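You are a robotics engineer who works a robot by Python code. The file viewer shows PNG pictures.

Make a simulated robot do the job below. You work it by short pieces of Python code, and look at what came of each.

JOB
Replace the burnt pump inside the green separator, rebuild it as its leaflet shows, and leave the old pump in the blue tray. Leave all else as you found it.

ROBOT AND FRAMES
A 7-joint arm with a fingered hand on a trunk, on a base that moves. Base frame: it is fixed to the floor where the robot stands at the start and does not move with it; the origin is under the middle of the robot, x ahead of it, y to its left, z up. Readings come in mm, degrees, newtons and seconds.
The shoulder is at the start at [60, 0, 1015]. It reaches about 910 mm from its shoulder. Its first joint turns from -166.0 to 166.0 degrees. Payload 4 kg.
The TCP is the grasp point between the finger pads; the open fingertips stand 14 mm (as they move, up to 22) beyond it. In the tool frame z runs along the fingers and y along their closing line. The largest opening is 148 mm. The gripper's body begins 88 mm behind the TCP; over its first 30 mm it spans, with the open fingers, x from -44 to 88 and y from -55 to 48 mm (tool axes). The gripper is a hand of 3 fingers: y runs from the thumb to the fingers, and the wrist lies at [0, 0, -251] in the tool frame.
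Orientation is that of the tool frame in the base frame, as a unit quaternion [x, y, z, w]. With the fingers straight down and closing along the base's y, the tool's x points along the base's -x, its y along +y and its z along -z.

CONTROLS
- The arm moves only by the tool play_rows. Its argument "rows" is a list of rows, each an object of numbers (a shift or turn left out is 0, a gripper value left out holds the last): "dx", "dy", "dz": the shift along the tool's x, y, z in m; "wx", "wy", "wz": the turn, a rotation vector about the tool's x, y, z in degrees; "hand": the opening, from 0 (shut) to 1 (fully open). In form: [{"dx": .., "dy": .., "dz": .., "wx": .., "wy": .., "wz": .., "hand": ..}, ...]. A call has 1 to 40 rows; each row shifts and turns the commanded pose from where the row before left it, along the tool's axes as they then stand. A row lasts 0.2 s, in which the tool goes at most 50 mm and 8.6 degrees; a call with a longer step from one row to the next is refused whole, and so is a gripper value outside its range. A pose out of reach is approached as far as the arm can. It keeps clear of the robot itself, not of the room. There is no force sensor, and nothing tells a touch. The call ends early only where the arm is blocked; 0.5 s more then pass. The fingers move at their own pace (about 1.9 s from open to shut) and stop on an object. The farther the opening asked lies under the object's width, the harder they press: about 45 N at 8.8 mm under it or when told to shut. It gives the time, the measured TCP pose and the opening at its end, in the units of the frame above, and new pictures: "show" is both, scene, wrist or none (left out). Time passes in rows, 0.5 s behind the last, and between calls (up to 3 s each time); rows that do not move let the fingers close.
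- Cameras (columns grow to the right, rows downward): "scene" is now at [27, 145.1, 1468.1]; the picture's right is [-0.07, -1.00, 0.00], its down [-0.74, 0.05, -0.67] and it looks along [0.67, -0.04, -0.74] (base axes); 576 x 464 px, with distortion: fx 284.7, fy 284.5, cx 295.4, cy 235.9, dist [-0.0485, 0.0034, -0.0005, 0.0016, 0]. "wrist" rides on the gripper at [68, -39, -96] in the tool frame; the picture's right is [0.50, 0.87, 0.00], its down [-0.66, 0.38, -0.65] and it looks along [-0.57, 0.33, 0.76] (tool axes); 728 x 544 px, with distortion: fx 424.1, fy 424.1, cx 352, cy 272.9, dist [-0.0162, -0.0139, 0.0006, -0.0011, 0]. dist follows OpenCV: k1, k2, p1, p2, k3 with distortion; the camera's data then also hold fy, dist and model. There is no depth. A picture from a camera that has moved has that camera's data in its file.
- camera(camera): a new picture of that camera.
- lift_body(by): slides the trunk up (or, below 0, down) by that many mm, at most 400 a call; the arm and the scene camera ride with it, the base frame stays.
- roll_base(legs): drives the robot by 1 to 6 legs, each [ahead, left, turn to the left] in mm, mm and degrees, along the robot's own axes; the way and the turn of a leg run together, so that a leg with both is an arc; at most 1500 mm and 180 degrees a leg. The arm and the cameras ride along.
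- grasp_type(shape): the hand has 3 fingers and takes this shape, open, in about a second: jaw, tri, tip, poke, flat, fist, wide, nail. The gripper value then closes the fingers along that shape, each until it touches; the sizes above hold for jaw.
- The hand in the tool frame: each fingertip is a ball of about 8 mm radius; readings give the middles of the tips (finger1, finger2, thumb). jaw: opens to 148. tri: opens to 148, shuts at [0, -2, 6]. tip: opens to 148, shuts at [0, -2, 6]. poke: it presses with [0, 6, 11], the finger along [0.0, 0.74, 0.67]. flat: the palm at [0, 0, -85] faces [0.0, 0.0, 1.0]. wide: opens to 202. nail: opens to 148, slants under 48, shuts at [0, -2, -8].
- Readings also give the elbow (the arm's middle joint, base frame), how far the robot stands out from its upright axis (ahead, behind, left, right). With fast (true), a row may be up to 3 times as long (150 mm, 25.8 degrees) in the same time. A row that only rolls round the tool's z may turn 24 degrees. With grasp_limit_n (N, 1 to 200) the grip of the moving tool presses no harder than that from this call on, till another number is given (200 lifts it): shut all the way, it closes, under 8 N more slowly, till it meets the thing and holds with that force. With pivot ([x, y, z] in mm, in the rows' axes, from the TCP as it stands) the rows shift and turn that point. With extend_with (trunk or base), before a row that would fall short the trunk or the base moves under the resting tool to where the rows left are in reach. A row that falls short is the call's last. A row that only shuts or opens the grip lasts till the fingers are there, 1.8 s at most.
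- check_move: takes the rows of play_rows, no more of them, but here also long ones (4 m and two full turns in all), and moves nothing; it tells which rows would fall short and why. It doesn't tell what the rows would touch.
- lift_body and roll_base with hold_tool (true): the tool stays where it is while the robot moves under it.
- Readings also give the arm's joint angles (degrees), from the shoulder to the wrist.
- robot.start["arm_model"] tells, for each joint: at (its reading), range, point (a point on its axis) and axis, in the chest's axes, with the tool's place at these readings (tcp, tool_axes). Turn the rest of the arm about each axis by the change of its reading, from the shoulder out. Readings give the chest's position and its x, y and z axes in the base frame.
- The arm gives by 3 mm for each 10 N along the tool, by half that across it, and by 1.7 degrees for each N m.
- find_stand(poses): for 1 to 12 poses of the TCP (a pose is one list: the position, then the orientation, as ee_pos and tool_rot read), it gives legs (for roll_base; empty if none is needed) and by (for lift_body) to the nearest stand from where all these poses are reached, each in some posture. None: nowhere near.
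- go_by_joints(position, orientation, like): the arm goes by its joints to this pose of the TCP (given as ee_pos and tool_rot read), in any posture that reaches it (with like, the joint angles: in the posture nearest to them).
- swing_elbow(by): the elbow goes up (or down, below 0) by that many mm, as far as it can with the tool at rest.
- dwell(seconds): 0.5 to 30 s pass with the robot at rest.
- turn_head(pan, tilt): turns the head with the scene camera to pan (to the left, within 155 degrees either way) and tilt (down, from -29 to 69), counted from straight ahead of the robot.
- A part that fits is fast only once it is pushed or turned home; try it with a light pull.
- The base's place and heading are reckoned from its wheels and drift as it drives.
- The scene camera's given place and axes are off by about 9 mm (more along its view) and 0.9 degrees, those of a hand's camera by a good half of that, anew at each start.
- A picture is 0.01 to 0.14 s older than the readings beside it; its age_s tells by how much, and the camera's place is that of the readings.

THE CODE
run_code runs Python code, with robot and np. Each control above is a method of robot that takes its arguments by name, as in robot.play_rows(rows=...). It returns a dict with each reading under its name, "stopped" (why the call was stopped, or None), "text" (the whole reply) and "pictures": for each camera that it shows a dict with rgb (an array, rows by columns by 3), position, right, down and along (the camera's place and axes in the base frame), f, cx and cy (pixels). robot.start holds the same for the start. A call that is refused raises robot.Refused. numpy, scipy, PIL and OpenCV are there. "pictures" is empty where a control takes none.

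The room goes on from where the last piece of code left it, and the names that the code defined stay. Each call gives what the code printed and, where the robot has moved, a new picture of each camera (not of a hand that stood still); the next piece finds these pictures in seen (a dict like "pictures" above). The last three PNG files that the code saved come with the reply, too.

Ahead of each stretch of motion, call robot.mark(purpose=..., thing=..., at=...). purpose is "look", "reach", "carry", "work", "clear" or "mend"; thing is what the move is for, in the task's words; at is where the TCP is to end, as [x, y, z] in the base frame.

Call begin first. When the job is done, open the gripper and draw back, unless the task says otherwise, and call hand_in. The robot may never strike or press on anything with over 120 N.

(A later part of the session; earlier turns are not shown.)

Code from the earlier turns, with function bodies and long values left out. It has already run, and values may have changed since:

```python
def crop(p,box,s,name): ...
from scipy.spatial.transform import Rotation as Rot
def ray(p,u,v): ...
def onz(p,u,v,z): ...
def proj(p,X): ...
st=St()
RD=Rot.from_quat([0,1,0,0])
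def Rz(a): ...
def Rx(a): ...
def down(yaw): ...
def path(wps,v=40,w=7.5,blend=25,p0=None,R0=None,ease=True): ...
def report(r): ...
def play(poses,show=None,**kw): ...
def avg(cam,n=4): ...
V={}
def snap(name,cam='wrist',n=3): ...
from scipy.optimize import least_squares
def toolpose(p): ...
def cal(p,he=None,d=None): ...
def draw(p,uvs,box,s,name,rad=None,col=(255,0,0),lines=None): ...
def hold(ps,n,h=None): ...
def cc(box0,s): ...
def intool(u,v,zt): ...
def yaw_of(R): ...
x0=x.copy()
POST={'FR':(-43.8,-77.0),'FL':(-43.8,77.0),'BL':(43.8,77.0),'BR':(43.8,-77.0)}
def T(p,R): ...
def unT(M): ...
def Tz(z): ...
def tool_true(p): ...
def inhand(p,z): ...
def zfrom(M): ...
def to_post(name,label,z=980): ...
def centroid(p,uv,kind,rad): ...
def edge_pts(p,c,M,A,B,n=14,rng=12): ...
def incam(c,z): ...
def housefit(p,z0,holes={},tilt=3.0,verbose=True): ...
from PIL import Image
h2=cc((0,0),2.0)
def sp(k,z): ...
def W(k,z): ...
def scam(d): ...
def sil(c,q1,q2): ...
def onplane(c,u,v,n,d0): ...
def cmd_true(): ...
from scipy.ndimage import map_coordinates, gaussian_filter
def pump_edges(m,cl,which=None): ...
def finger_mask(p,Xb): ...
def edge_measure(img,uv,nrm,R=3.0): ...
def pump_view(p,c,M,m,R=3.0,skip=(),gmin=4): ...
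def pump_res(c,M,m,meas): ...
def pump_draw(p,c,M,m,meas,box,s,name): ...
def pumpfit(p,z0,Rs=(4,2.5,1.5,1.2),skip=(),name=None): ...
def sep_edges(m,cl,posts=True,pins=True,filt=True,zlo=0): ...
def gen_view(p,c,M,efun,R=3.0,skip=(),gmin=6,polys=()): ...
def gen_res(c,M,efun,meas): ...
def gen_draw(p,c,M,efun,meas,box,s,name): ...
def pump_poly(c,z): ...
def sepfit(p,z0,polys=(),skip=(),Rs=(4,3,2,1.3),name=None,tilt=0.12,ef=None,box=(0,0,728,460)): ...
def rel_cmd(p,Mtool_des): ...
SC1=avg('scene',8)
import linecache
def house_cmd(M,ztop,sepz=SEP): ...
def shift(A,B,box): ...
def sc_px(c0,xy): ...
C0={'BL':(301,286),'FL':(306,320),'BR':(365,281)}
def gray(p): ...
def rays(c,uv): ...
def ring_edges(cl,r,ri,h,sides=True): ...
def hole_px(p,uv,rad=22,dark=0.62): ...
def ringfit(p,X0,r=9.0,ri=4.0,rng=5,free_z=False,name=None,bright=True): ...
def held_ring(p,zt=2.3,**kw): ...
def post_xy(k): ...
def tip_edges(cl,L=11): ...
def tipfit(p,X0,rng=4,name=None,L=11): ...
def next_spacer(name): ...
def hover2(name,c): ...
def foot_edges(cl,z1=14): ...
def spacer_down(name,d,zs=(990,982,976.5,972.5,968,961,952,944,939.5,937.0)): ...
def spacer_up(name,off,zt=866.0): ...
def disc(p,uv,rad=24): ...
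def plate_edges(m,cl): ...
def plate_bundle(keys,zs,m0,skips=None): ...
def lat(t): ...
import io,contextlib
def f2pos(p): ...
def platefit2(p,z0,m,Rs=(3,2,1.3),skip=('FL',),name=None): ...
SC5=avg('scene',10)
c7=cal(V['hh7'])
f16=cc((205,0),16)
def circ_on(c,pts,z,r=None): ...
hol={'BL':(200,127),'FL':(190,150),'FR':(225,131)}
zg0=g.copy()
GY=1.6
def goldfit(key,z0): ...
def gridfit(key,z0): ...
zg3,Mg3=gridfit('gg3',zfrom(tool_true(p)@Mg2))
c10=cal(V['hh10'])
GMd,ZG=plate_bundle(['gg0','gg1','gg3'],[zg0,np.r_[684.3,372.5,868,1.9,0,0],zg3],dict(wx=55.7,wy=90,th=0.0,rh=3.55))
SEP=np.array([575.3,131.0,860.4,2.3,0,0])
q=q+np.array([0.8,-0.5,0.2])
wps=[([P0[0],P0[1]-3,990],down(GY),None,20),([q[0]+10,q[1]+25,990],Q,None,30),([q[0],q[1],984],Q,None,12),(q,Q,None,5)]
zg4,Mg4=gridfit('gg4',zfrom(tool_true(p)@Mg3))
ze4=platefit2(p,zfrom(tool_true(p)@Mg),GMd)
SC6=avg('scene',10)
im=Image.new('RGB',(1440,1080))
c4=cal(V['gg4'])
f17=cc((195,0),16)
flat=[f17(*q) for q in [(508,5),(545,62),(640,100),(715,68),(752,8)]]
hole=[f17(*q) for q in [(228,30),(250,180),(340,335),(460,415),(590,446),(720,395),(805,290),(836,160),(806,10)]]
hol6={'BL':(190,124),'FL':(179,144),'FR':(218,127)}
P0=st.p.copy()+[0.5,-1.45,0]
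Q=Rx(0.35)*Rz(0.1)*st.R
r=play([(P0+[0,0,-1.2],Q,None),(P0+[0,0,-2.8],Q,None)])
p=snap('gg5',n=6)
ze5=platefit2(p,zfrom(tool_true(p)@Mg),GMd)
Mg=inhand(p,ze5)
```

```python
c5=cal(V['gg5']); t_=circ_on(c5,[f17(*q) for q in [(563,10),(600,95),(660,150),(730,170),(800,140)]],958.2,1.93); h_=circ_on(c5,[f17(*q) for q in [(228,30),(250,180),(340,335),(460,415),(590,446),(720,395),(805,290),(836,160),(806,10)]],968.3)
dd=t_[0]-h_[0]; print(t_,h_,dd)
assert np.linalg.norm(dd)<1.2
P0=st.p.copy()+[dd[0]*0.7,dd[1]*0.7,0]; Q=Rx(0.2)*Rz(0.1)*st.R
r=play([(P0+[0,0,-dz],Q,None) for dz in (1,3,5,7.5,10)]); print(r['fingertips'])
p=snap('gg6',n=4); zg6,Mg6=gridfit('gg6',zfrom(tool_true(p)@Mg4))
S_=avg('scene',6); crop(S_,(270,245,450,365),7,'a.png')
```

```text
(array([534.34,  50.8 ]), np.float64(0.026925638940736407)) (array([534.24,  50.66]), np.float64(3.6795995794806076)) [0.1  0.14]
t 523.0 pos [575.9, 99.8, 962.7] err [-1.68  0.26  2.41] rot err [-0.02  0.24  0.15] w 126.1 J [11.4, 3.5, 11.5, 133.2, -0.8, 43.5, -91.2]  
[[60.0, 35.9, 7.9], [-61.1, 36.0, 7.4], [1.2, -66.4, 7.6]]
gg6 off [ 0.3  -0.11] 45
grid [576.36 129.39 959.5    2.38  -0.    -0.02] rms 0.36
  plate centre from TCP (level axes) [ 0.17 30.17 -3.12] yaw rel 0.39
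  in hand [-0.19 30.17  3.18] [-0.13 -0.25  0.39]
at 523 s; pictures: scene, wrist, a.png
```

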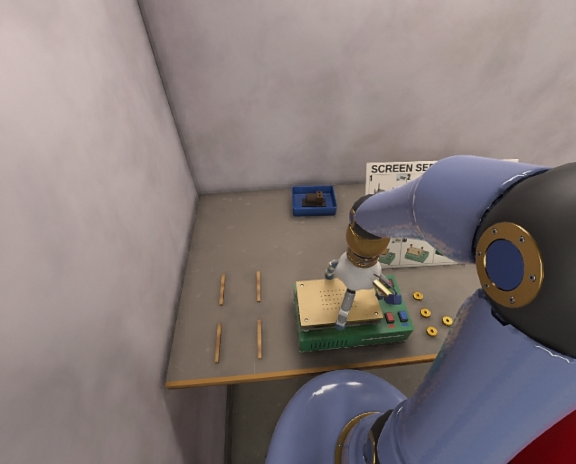

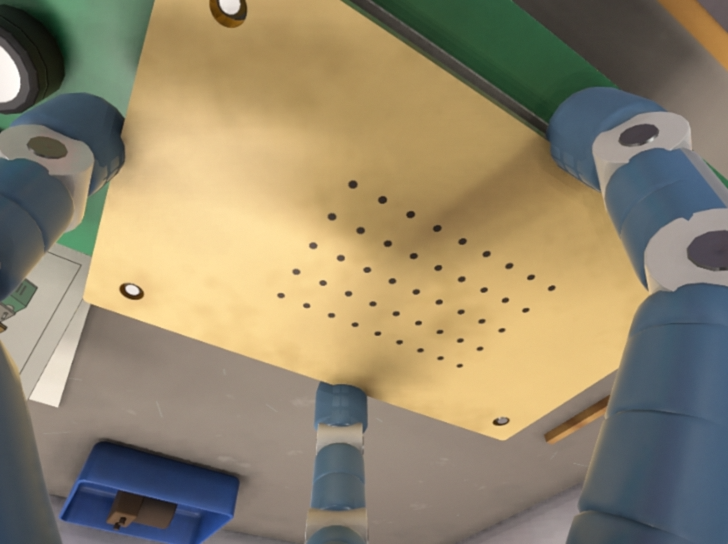

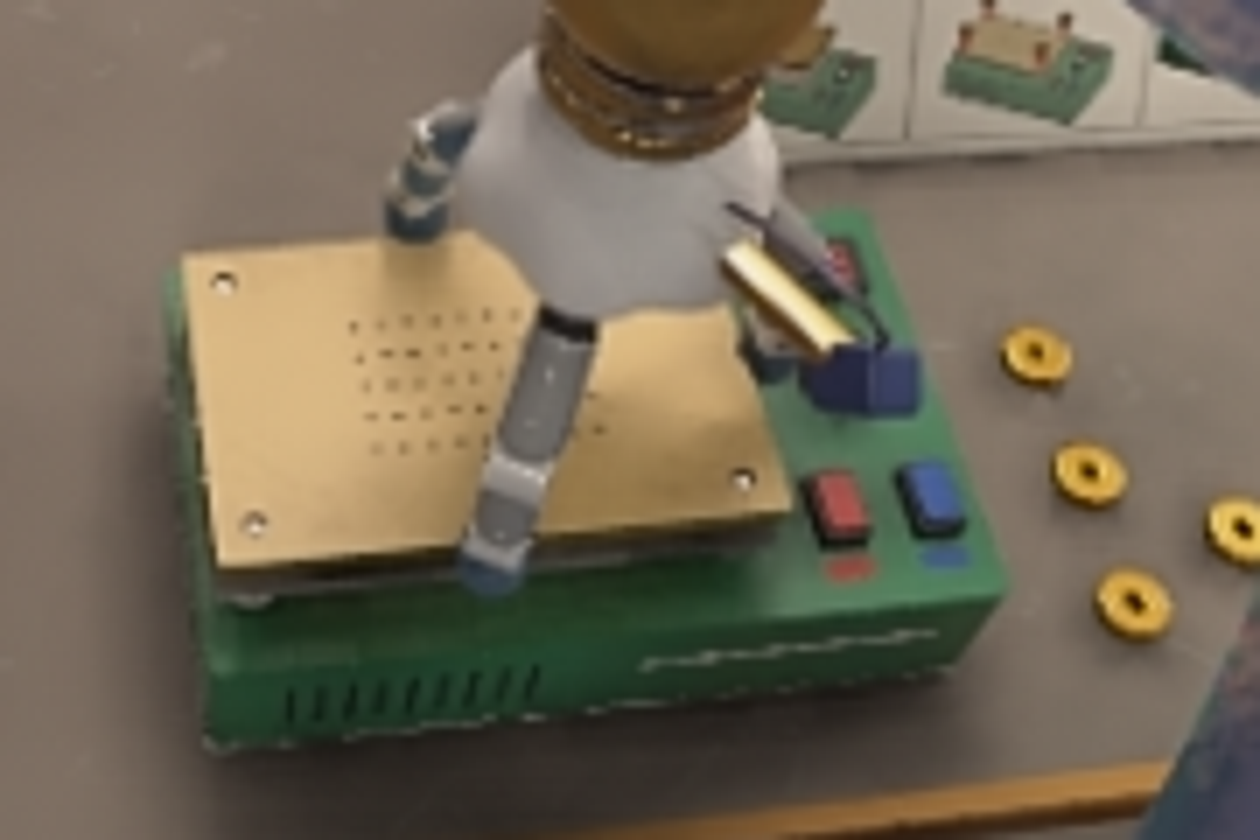

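```python
P0=st.p.copy(); Q=st.R
r=play([(P0+[0,0,-dz],Q,None) for dz in (3,6.5,9,10.3)]); print(r['fingertips'])
p=snap('gg7',n=3); zg7,Mg7=gridfit('gg7',zfrom(tool_true(p)@Mg6))
assert zg7[2]<951
robot.mark(purpose='clear',thing='gold top plate',at=[577,103,985])
r=play(hold([],1,138/202)); print(r['fingertips'],r['gripper_width'])
```

```text
t 524.3 pos [575.9, 98.8, 952.6] err [-1.68 -0.74  2.61] rot err [-0.02  0.24  0.15] w 126.1 J [11.4, 4.8, 11.4, 133.9, -1.1, 41.5, -91.1]  
[[60.0, 35.9, 7.9], [-61.1, 36.0, 7.4], [1.2, -66.4, 7.6]]
gg7 off [0.49 0.42] 45
grid [575.05 128.81 948.67   2.37   0.08  -0.05] rms 0.42
  plate centre from TCP (level axes) [ 0.22 30.38 -3.04] yaw rel 0.38
  in hand [-0.23 30.37  3.14] [-0.11 -0.23  0.38]
t 525.6 pos [576.1, 99.9, 950.9] err [-1.48  0.36  0.91] rot err [-0.02  0.12  0.15] w 136.3 J [11.4, 4.8, 11.4, 134.1, -1.1, 41.3, -91.1]  
[[66.2, 38.2, 6.0], [-65.6, 38.2, 6.4], [0.1, -76.0, 6.6]] 136.3
at 526 s; pictures: scene, wrist
```

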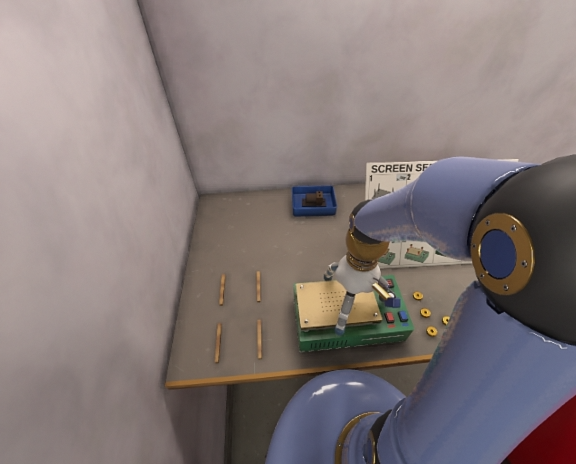

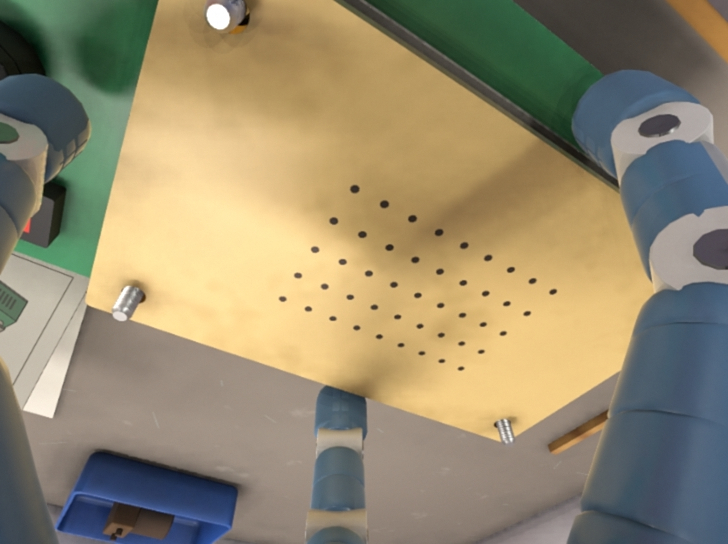

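```python
p=snap('gg8',n=4); zg8,_=gridfit('gg8',zg7); 
with contextlib.redirect_stdout(io.StringIO()): zp1,_=gridfit('pl1',np.r_[575.8,129.3,948.8,2.5,0,0])
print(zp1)
def prot(key,z,k,uv):
    c=cal(V[k] if 0 else V[key]); o,d=ray(c,*uv); X=(Tz(z)@np.r_[POST[k],0,1])[:3]; t=((X-o)[:2]@d[:2])/(d[:2]@d[:2]); return (o+t*d)[2]-X[2]
im=Image.new('RGB',(1456,1088)); im.paste(Image.fromarray(V['pl1']['rgb']),(0,0)); im.paste(Image.fromarray(p['rgb']),(728,0))
im.paste(Image.fromarray(V['relBL']['rgb']),(0,544)); im.paste(Image.fromarray(V['hov']['rgb']),(728,544)); im.save('a.png')
hist=[(k,v) for k,v in linecache.cache.items() if len(v)>2 and k.startswith('code') and k[4:].isdigit() and 44<=int(k[4:])<=52]
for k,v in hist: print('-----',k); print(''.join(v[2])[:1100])
for k in ['relFL','relFR','relBR','relBL','hov','a1','b1','b2','p1','p2','p3']: print(k,toolpose(V[k])[0],round(yaw_of(toolpose(V[k])[1]),1),V[k]['tips'])
```

```text
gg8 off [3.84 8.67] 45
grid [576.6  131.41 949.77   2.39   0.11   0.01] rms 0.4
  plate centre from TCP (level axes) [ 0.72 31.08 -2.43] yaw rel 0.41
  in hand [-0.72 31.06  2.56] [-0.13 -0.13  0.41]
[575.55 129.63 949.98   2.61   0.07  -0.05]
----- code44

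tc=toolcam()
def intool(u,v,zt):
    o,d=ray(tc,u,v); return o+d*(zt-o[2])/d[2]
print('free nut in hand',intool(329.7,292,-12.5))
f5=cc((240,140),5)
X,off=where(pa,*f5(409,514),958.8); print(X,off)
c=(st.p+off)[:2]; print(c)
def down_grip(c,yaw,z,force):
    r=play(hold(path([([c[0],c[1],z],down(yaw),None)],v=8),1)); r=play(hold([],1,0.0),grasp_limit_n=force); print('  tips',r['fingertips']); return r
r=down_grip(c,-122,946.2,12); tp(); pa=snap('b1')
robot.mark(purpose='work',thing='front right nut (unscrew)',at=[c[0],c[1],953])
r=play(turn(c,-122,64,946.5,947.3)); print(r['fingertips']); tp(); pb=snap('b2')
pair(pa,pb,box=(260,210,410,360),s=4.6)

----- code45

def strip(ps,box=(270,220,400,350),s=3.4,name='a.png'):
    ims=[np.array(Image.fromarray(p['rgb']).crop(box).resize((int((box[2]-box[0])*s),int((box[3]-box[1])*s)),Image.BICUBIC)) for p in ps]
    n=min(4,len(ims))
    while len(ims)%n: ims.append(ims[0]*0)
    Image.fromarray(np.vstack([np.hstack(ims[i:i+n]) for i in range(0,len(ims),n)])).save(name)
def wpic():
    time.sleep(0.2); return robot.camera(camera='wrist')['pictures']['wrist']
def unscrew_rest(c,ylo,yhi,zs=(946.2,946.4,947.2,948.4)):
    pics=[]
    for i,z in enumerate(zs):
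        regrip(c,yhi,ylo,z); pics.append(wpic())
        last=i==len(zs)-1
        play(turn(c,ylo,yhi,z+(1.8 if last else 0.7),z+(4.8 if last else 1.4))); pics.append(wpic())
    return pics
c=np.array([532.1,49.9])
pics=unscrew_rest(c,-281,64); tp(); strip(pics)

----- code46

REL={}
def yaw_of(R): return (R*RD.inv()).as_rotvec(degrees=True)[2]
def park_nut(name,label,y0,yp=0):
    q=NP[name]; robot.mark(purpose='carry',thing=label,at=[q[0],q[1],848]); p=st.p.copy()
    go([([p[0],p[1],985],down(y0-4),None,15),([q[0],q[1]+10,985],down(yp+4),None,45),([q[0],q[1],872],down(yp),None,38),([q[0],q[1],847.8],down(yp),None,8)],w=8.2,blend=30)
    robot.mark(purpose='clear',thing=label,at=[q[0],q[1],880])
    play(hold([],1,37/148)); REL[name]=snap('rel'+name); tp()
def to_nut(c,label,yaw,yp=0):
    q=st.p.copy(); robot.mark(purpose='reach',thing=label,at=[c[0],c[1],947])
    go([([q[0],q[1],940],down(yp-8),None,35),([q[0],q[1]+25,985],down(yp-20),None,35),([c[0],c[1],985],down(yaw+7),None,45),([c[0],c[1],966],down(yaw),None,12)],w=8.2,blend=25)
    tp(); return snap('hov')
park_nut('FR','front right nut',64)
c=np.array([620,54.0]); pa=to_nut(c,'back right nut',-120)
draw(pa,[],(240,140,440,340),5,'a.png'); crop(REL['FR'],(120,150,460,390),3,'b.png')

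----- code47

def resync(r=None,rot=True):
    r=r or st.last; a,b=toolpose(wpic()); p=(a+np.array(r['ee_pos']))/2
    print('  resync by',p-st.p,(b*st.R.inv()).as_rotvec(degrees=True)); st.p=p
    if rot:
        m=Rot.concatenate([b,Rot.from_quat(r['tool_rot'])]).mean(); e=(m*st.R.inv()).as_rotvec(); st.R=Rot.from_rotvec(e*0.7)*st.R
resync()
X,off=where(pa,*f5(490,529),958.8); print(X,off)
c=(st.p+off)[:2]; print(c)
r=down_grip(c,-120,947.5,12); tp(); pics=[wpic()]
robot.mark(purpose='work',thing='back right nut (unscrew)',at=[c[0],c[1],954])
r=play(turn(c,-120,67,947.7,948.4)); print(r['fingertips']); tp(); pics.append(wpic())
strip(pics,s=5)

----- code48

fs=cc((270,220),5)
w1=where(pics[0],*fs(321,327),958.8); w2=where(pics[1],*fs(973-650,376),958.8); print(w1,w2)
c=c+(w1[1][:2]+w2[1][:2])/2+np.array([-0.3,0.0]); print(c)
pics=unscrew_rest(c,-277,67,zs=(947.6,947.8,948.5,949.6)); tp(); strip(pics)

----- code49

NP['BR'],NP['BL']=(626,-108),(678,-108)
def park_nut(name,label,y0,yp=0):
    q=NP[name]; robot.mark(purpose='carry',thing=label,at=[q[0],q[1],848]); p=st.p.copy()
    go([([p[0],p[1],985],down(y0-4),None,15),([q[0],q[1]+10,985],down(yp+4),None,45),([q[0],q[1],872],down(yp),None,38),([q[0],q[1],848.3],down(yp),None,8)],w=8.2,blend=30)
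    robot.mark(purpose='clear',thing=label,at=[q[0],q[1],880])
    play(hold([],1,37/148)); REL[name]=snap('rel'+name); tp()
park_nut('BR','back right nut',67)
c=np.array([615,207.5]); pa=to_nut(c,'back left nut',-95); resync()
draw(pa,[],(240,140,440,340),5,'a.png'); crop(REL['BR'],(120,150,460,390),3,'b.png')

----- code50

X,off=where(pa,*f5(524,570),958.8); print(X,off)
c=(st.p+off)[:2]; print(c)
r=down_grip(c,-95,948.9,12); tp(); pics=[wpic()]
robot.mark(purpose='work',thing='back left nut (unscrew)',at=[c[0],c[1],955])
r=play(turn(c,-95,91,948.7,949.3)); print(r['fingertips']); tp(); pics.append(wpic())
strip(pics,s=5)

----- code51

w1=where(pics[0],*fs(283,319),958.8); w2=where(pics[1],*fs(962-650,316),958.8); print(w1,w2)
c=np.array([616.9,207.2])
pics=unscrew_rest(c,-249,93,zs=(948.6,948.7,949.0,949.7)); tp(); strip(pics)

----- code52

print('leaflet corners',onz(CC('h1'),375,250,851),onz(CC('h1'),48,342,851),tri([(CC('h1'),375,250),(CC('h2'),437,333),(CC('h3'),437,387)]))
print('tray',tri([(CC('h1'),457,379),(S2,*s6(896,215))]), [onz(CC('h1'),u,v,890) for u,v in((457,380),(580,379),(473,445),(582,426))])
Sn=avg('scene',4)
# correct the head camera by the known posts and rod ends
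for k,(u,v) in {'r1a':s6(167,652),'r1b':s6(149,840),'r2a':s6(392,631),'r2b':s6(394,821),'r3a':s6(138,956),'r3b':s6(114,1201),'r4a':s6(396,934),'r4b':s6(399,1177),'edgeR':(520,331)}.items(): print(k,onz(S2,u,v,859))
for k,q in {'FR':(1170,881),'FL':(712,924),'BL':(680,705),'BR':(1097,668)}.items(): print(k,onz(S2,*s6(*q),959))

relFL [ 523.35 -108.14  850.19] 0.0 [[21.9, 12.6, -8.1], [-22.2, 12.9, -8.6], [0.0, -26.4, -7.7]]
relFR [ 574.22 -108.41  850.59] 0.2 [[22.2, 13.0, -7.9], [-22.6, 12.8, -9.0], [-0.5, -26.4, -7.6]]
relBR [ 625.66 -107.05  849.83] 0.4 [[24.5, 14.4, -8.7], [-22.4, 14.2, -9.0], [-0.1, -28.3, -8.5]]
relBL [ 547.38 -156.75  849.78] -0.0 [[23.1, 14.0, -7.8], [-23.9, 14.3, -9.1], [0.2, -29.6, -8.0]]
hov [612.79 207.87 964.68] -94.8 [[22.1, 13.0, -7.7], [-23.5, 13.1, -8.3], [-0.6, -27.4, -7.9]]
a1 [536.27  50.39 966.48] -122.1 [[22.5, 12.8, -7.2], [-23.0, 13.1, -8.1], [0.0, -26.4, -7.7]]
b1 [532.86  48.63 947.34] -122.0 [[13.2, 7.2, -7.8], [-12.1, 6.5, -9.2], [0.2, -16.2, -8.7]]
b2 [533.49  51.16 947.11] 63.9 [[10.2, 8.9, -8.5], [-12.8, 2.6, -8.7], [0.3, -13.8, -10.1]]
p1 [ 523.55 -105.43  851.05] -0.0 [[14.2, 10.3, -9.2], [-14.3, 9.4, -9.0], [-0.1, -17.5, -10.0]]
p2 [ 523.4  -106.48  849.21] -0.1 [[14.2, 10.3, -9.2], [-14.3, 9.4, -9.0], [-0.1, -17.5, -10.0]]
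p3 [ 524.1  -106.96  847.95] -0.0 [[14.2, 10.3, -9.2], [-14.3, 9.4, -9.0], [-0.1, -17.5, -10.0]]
at 526 s; pictures: a.png
```

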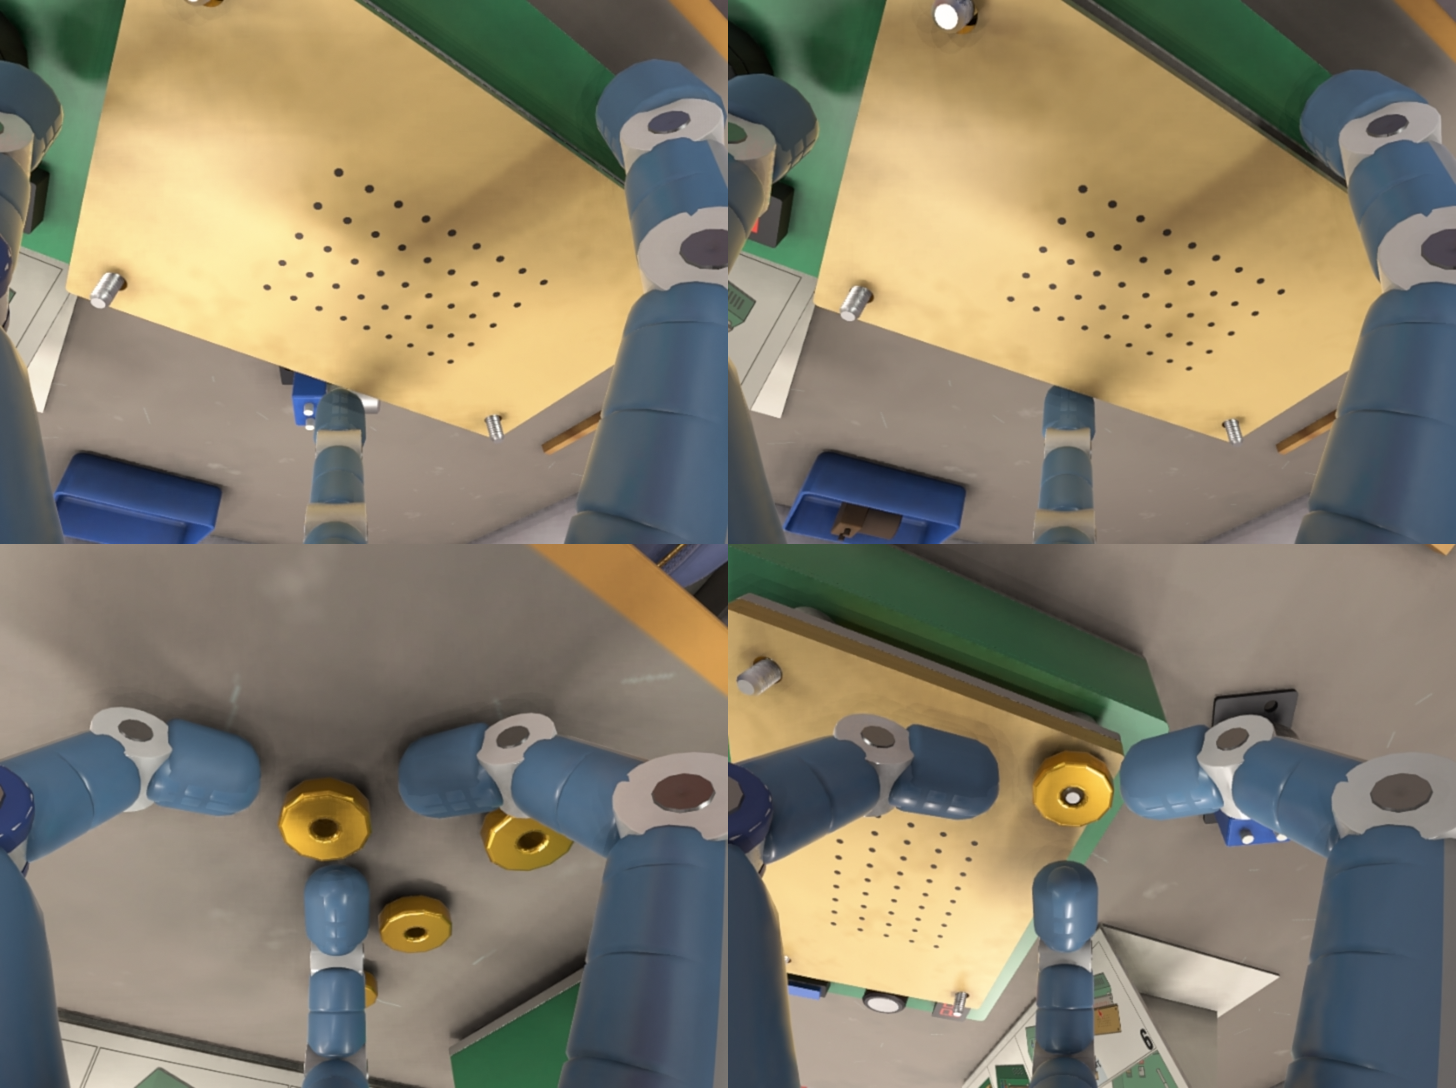

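```python
im=Image.new('RGB',(1440,1440))
for i,(k,bx) in enumerate([('relBL',(265,215,385,335)),('hov',(285,185,405,305)),('b1',(270,225,390,345)),('p1',(270,225,390,345))]):
    im.paste(Image.fromarray(V[k]['rgb']).crop(bx).resize((720,720),Image.BICUBIC),((i%2)*720,(i//2)*720))
im.save('a.png')
```

```text
at 526 s; pictures: a.png
```

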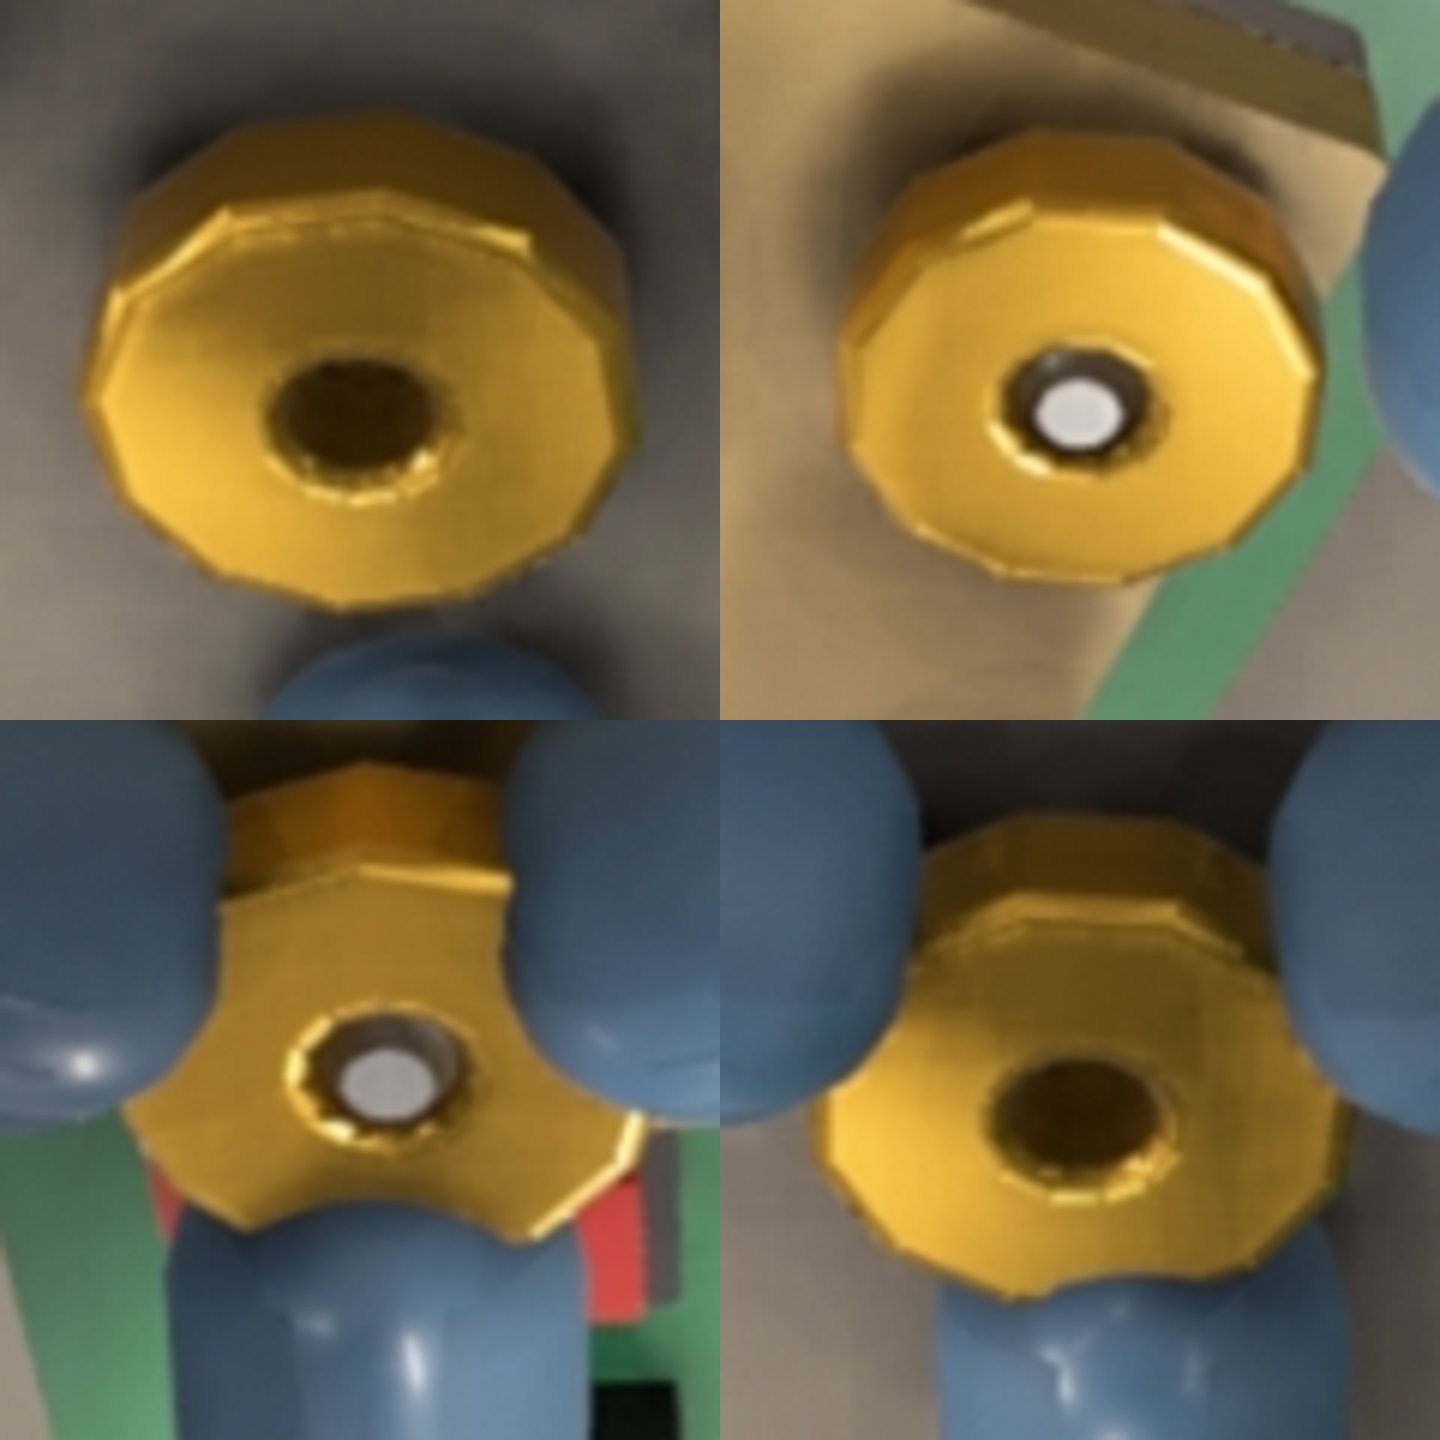

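```python
from scipy.ndimage import label
def dark_px(p,uv,rad=25,show=False):
    g=gaussian_filter(p['rgb'][...,0].astype(float),0.8); u,v=int(round(uv[0])),int(round(uv[1])); W=rad+22
    sub=g[v-W:v+W,u-W:u+W]; yy,xx=np.mgrid[-W:W,-W:W]; sm_=gaussian_filter(sub,4); near=np.hypot(xx,yy)<rad
    ring=gaussian_filter(sub,14)-sm_; k=np.unravel_index(np.argmax(np.where(near,ring,-1e9)),sub.shape)
    rr=np.hypot(xx-xx[k],(yy-yy[k])/0.8); lo=np.percentile(sub[rr<7],50); hi=np.percentile(sub[(rr>17)&(rr<24)],30)
    lab,n=label((sub<lo+0.4*(hi-lo))&(rr<20)); m_=lab==lab[k]
    return np.array([xx[m_].mean()+u,yy[m_].mean()+v]),int(m_.sum())
for k in ('relBL','relFL','relFR','relBR','p1'):
    c_,n_=dark_px(V[k],(328,285)); print(k,c_,n_,onz(cal(V[k]),*c_,858.7),intool(*c_,-8.5))
NPt={'FL':(523,-108),'FR':(574,-108),'BR':(625.5,-107.5),'BL':(547.5,-156.5)}
P0=st.p.copy()
r=play(path([(P0+[0,2,40],down(2),None,16)]))
r=robot.grasp_type(shape='nail'); report(r); print(r['fingertips'],cmd_true()[0]-st.p)
q=NPt['BL']; robot.mark(purpose='reach',thing='nut',at=[q[0],q[1],850.5])
wps=[([q[0]+3,q[1]+40,990],down(0),37/148,36),([q[0],q[1],945],down(0),None,30),([q[0],q[1],870],down(0),None,22)]
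r=play(path(wps,blend=25)); print(r['fingertips'])
def see_nut(key,q):
    p=snap(key); c=cal(p); hc,n=dark_px(p,proj(c,[*q,858.7])[0]); X=onz(c,*hc,858.7); o=X-toolpose(p)[0]; print('  nut',hc,n,X,o)
    draw(p,[hc],(int(hc[0])-70,int(hc[1])-70,int(hc[0])+70,int(hc[1])+70),5,'b.png'); return X,o
X,o=see_nut('n0BL',q)
```

```text
relBL [324.07 283.3 ] 368 [ 549.17 -157.53  858.7 ] [-2.15 -0.62 -8.5 ]
relFL [327.5  286.67] 369 [ 526.11 -107.38  858.7 ] [-2.76  0.76 -8.5 ]
relFR [321.65 279.56] 368 [ 575.82 -110.12  858.7 ] [-1.29 -1.82 -8.5 ]
relBR [331.55 282.29] 357 [ 626.12 -106.2   858.7 ] [-0.81  0.94 -8.5 ]
p1 [329.09 290.11] 349 [ 527.94 -103.35  858.7 ] [-3.66  1.74 -8.5 ]
t 526.9 pos [576.6, 101.1, 991.8] err [-0.98 -0.44  1.81] rot err [0.23 0.12 0.06] w 136.2 J [11.3, -0.1, 11.5, 130.9, 0.3, 49.3, -91.9]  
t 527.8 pos [576.7, 101.0, 991.8] err [-0.88 -0.54  1.81] rot err [0.23 0.12 0.06] w 146.0 J [11.3, -0.1, 11.5, 130.9, 0.3, 49.3, -91.9]  
[[71.0, 41.3, 5.9], [-71.0, 41.3, 5.8], [-0.3, -81.9, 6.1]] [-1.    0.22  1.28]
t 531.3 pos [548.5, -157.5, 873.1] err [ 1.  -1.   3.1] rot err [0.   0.11 0.46] w 35.6 J [37.0, 25.2, -7.0, 123.3, 5.6, 31.8, -138.4]  
[[22.3, 13.0, -8.4], [-22.3, 12.8, -8.8], [0.4, -27.0, -7.9]]
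  nut [328.58 235.98] 408 [ 547.29 -158.42  858.7 ] [  1.07  -0.73 -12.01]
at 531 s; pictures: scene, wrist, b.png
```

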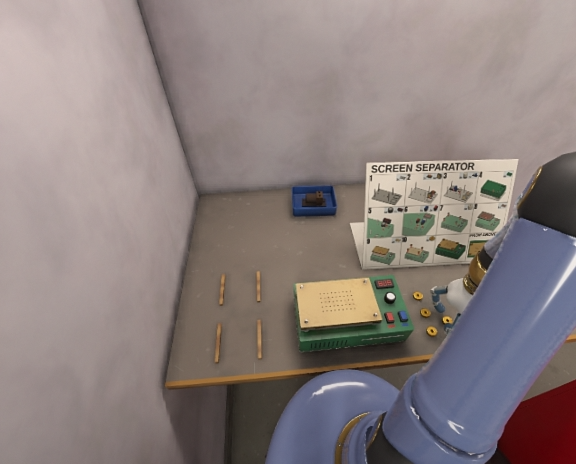

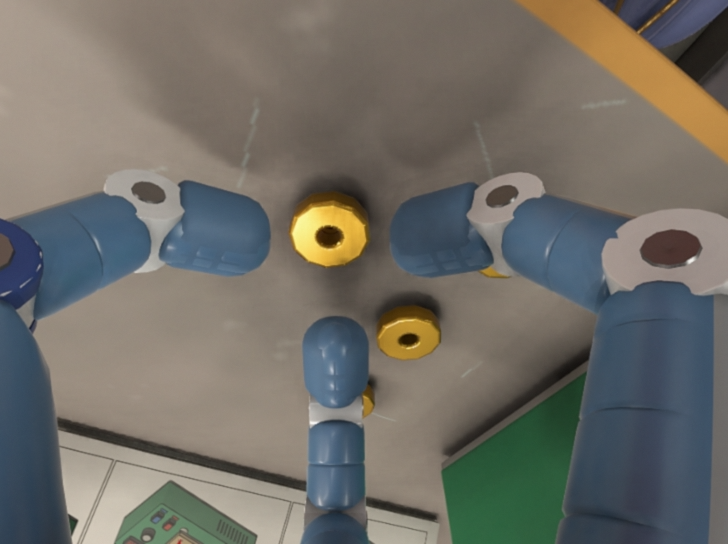

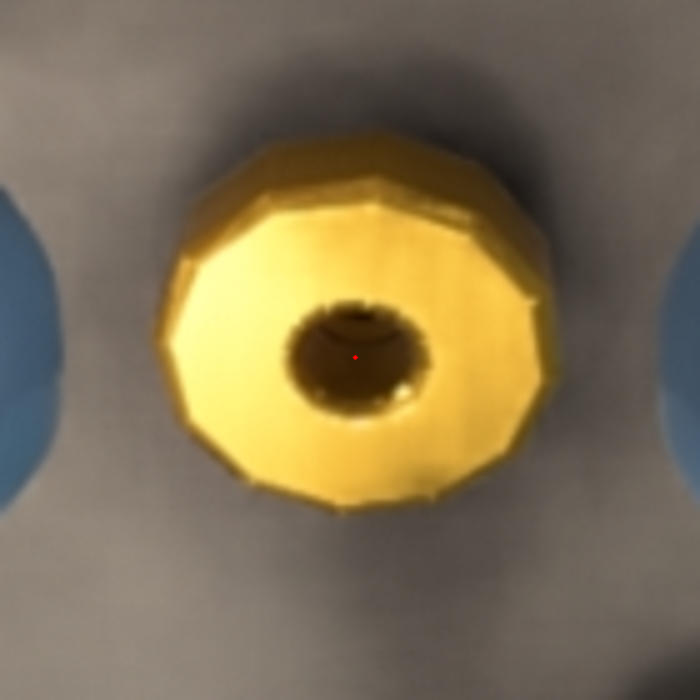

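```python
st.p=st.p+np.array([-1.2,0,1.3])
g=np.array([547.6,-158.1,850.2])
r=play(path([(g+[0,0,8],down(0),None,9),(g,down(0),None,4)],blend=2))
r=play(hold([],1,0.0),grasp_limit_n=12); print(r['fingertips'])
p=snap('n1BL'); hc,n=dark_px(p,(329,284)); print(toolpose(p)[0],hc,n,intool(*hc,-9.0)); draw(p,[hc],(260,210,400,350),5,'b.png')
```

```text
t 532.8 pos [549.3, -159.2, 851.1] err [ 1.7 -1.1  0.9] rot err [0.   0.11 0.46] w 35.6 J [37.6, 28.6, -6.2, 122.9, 6.1, 28.8, -138.7]  
t 534.3 pos [549.2, -159.3, 851.2] err [ 1.6 -1.2  1. ] rot err [0.   0.11 0.46] w 21.2 J [37.6, 28.6, -6.2, 122.9, 6.1, 28.8, -138.7]  
[[14.9, 8.8, -8.7], [-13.7, 8.2, -9.2], [0.2, -17.3, -9.5]]
[ 549.68 -158.2   851.55] [329.47 281.06] 388 [-0.31  0.05 -9.  ]
at 534 s; pictures: scene, wrist, b.png
```

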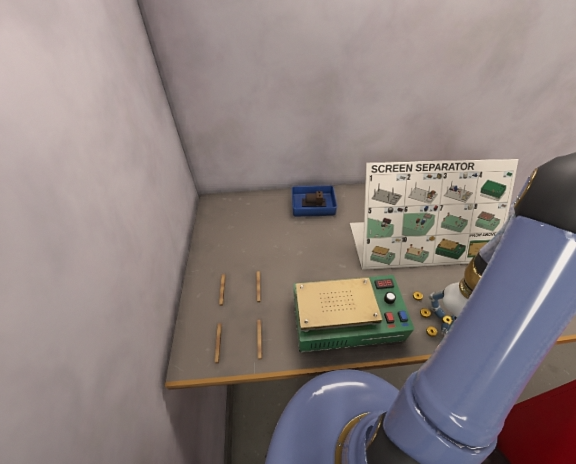

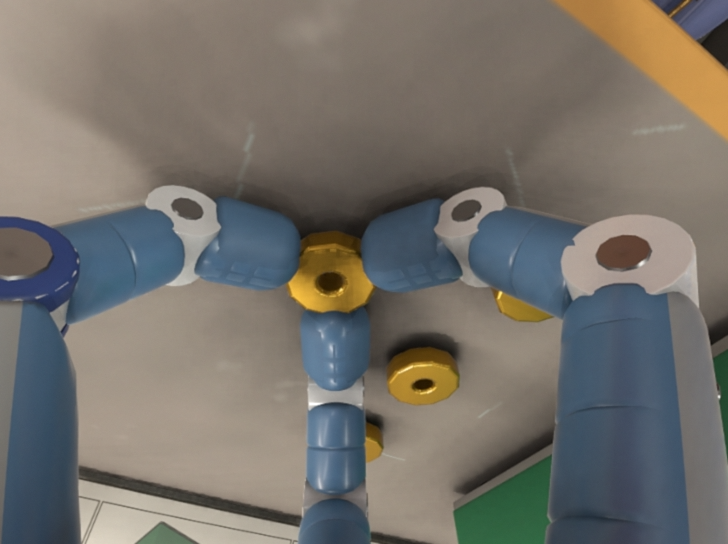

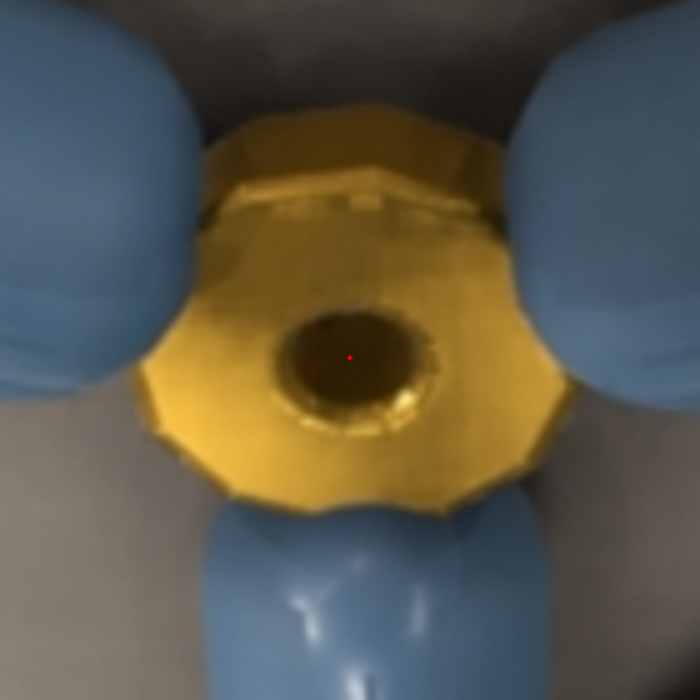

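```python
SEP=np.array([575.6,130.2,860.4,2.3,0,0])
YR={'BL':(98,-236),'FL':(101,-234),'BR':(70,-265),'FR':(67,-268)}
def tip_px(p,uv,rad=12):
    return None
def nut_to_post(name):
    g=st.p.copy(); c=post_xy(name); yh=YR[name][0]; robot.mark(purpose='carry',thing='nut',at=[c[0],c[1],953.5])
    wps=[(g+[0,0,14],down(0),None,8),([g[0],g[1]+3,965],down(yh*0.3),None,34),([g[0]+0.2*(c[0]-g[0]),g[1]+50,992],down(yh*0.45),None,36),([c[0],c[1]-12,992],down(yh-4),None,42),([c[0],c[1],986],down(yh),None,8)]
    r=play(path(wps,w=8,blend=25)); print('  tips',r['fingertips'],r['text'].split('joints allow')[1].split('\n')[0] if 'joints allow' in r['text'] else '')
    p=snap('nh'+name,n=4); cp=cal(p); hc,n=dark_px(p,(329,282)); uv=proj(cp,[*c,958.4])[0]
    draw(p,[hc,uv],(270,160,400,330),6,'a.png'); print('  nut px',hc,n,intool(*hc,-8.6),'tip predicted px',uv,'tcp',toolpose(p)[0]); return p,hc
p,hc=nut_to_post('BL')
```

```text
t 538.4 pos [617.0, 211.1, 985.3] err [ 0.73  2.2  -0.7 ] rot err [0.16 0.01 0.03] w 20.9 J [8.9, 10.7, 28.8, 120.4, -6.5, 50.4, -164.4]  
  tips [[15.0, 8.5, -8.2], [-13.6, 7.6, -9.5], [-0.3, -19.7, -8.7]]  a turn about the tool's z of: [340.0, -10.0]
  nut px [327.62 280.11] 344 [-0.58 -0.38 -8.6 ] tip predicted px [338.57 205.78] tcp [616.99 210.58 985.34]
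at 538 s; pictures: scene, wrist, a.png
```

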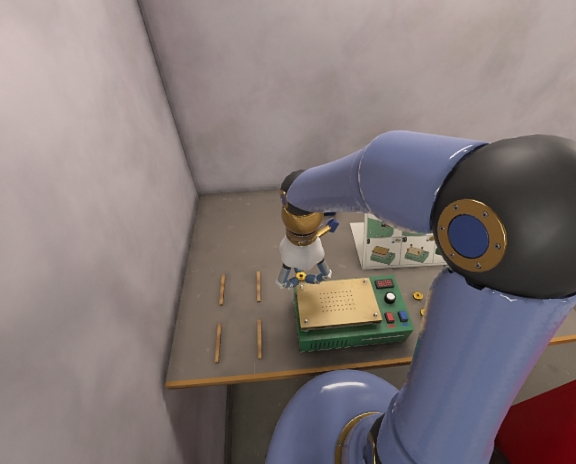

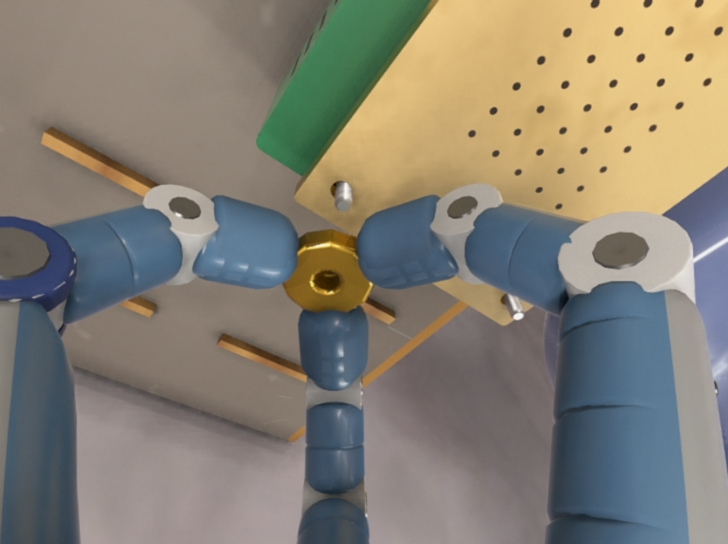

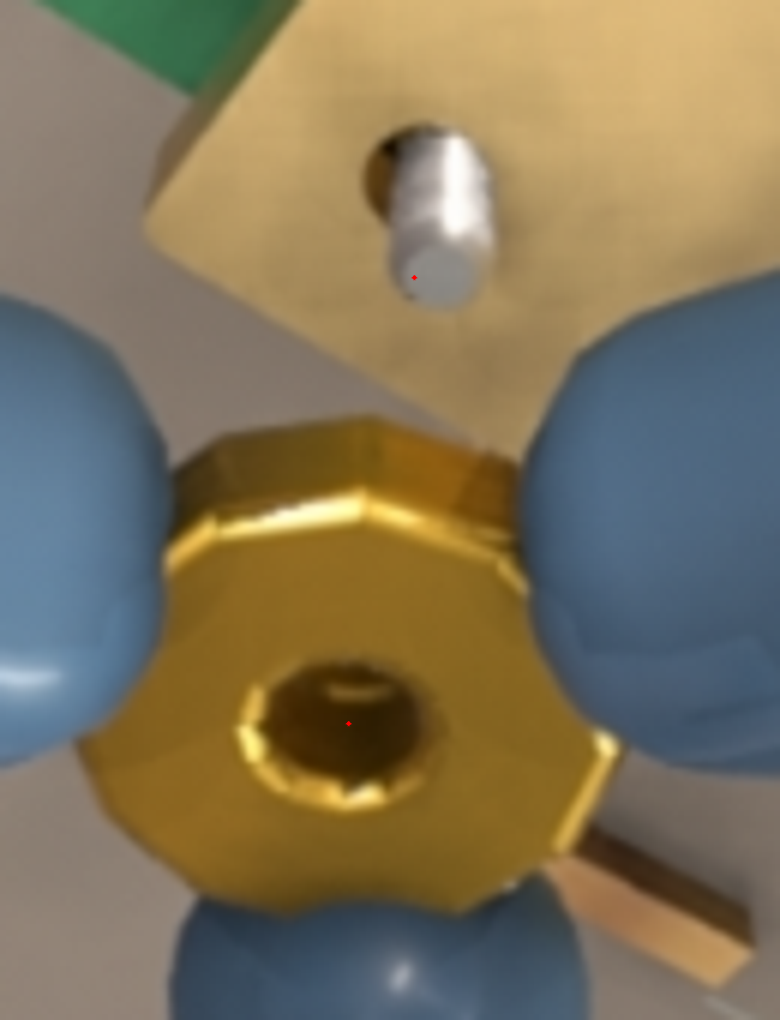

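```python
print(x0)
f18=cc((270,160),6); cp=cal(p)
Xt=onz(cp,*f18(440,274),958.4); Tt=tool_true(p); nt=intool(*f18(346,733),-9.4); Xn=(Tt@np.r_[nt,1])[:3]; print(Xt,nt,Xn,(Xt-Xn)[:2],st.p)
```

```text
[ -0.96   5.59   2.52  -0.02   0.42  -0.57 575.8  129.3  948.8    2.44
  11.18   8.99]
[615.28 207.84 958.4 ] [-0.5 -0.5 -9.4] [617.43 211.12 994.74] [-2.15 -3.28] [616.27 208.9  986.  ]
at 538 s; pictures: none, as the robot has not moved
```

```python
DOT=np.array([[(i-2)*x0[10],(j-4)*x0[11],0] for i in range(5) for j in range(9)])
def dotsfit(p,z0,verbose=True):
    c=cal(p); g=gaussian_filter(p['rgb'][...,0].astype(float),0.7); z=np.array(z0,float)
    bl=gaussian_filter(g,5)-gaussian_filter(g,1.5); bl=bl/(gaussian_filter(g,5)+20)
    W=lambda z:DOT@Tz(z)[:3,:3].T+z[:3]
    Xb=W(z); uv=proj(c,Xb); vis=(uv[:,0]>12)&(uv[:,0]<716)&(uv[:,1]>12)&(uv[:,1]<532)&~finger_mask(p,Xb)&((Xb-c['position'])@c['along']>0.6*np.linalg.norm(Xb-c['position'],axis=1))
    if vis.sum()<5: print('  few dots',vis.sum()); return None
    G=np.arange(-4,4.1,0.4)
    sc_=lambda d:map_coordinates(bl,proj(c,Xb[vis]+d).T[::-1],order=1,mode='nearest').sum()
    b=max(((sc_(np.array([a,b_,0])),a,b_) for a in G for b_ in G)); z[:2]+=b[1:]
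    for it in range(2):
        uv=proj(c,W(z)); idx=[];U=[]
        for i in np.nonzero(vis)[0]:
            u,v=np.round(uv[i]).astype(int)
            if not(8<u<719 and 8<v<535): continue
            sub=g[v-7:v+8,u-7:u+8]; bg=np.percentile(sub,70); w=np.clip((bg-sub)/bg-0.2,0,None)
            if w.max()<0.15 or (w>0).sum()>110 or w[0].max()>0 or w[-1].max()>0 or w[:,0].max()>0 or w[:,-1].max()>0: continue
            yy,xx=np.mgrid[-7:8,-7:8]; U.append([u+(w*xx).sum()/w.sum(),v+(w*yy).sum()/w.sum()]); idx.append(i)
        s=least_squares(lambda q:np.r_[((proj(c,W(q)[idx])-np.array(U))/0.15).ravel(),q[4:]/0.08,(q[2]-z0[2])/0.8,(q[3]-z0[3])/0.3],z,loss='soft_l1'); z=s.x
    if verbose: print('  dots',z,len(idx),'rms',np.sqrt(np.mean(s.fun[:-4]**2)).round(2))
    return z
ZGS=np.array([575.5,130.3,949.3,2.38,0,0])
za=dotsfit(p,ZGS)
def tip_in_plate(p,z,name,uv):
    """post tip in the plate's frame, at 9.3 mm over the plate"""
    X=onz(cal(p),*uv,(Tz(z)@np.r_[POST[name],9.3,1])[2]); return (np.linalg.inv(Tz(z))@np.r_[X,1])[:3]
TL={'BL':tip_in_plate(p,za,'BL',f18(440,274))}; print(TL)
yh=98; robot.mark(purpose='work',thing='nut',at=[614.8,207.5,949])
r=play([(np.array([614.6,207.0,z]),down(yh),None) for z in (980,971,965,963)])
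p=snap('nlBL',n=4); zb=dotsfit(p,za); Xt=(Tz(zb)@np.r_[TL['BL'],1])[:3]; Xn=(tool_true(p)@np.r_[nt,1])[:3]; print(Xt,Xn,Xt-Xn,toolpose(p)[0])
```

```text
dots [575.64 129.36 949.15   2.46   0.06   0.17] 33 rms 0.2
{'BL': array([42.95, 76.71,  9.3 ])}
t 539.6 pos [614.9, 209.4, 963.2] err [0.3 2.4 0.2] rot err [0.24 0.1  0.03] w 20.8 J [8.4, 12.7, 28.4, 122.7, -8.1, 46.4, -163.0]  
  dots [576.98 129.7  949.55   2.33  -0.04   0.13] 27 rms 0.23
[616.8 208.1 958.7] [616.29 209.57 972.73] [  0.5   -1.47 -14.03] [615.85 209.02 963.33]
at 540 s; pictures: scene, wrist
```

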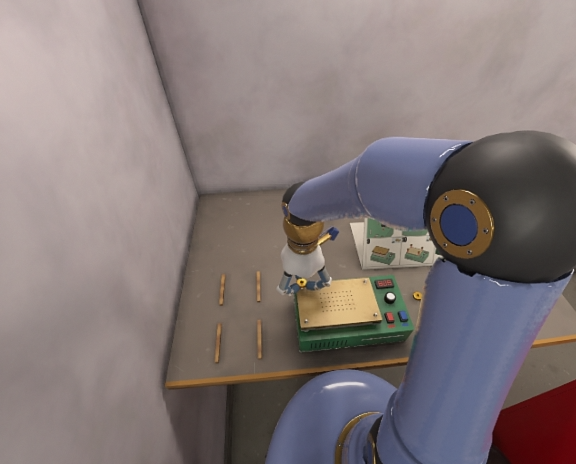

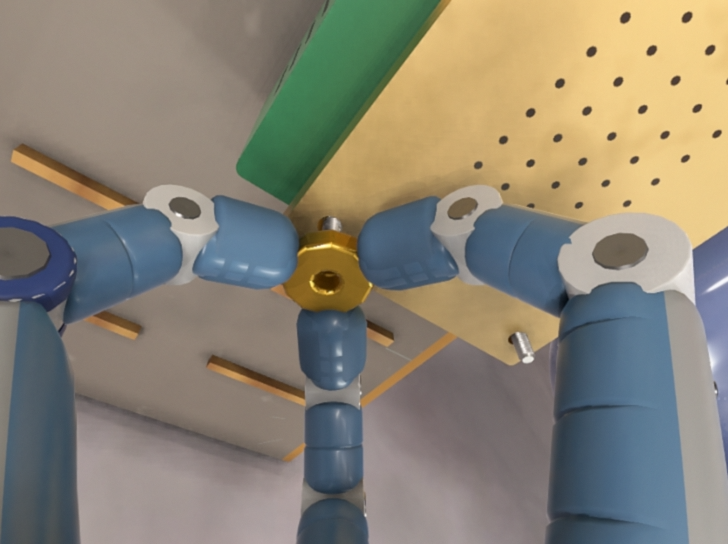

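```python
c=st.p[:2]+np.array([0.45,-1.45])
r=play([(np.array([c[0],c[1],z]),down(yh),None) for z in (961.5,959,956.5,954.3,952.8)]); print(r['fingertips'])
def look_nut(key,name,z0=None,out='a.png'):
    p=snap(key,n=3); z=dotsfit(p,ZGS if z0 is None else z0); cp=cal(p); t,Rt=toolpose(p)
    if z is not None:
        Xt=(Tz(z)@np.r_[TL[name],1])[:3]; print('  post in tool',(np.linalg.inv(tool_true(p))@np.r_[Xt,1])[:3],'post - tcp',(Xt-t)[:2],'tcp over plate',(t[2]-(Xt[2]-9.3)).round(2)); uv=proj(cp,[Xt])
    else: uv=[]
    draw(p,uv,(270,215,400,345),6,out); return p,z
p,z=look_nut('nsBL','BL')
```

```text
t 541.0 pos [615.6, 206.2, 955.1] err [0.55 0.65 2.3 ] rot err [ 0.26 -0.23  0.03] w 22.0 J [8.4, 13.5, 28.1, 123.4, -8.8, 44.8, -162.9]  
[[15.0, 8.5, -8.2], [-13.5, 7.2, -10.7], [-0.3, -19.7, -8.7]]
  dots [576.08 129.65 949.28   2.45  -0.02   0.01] 22 rms 0.23
  post in tool [-1.67 -0.97 -2.96] post - tcp [0.71 1.78] tcp over plate 6.33
at 541 s; pictures: scene, wrist, a.png
```

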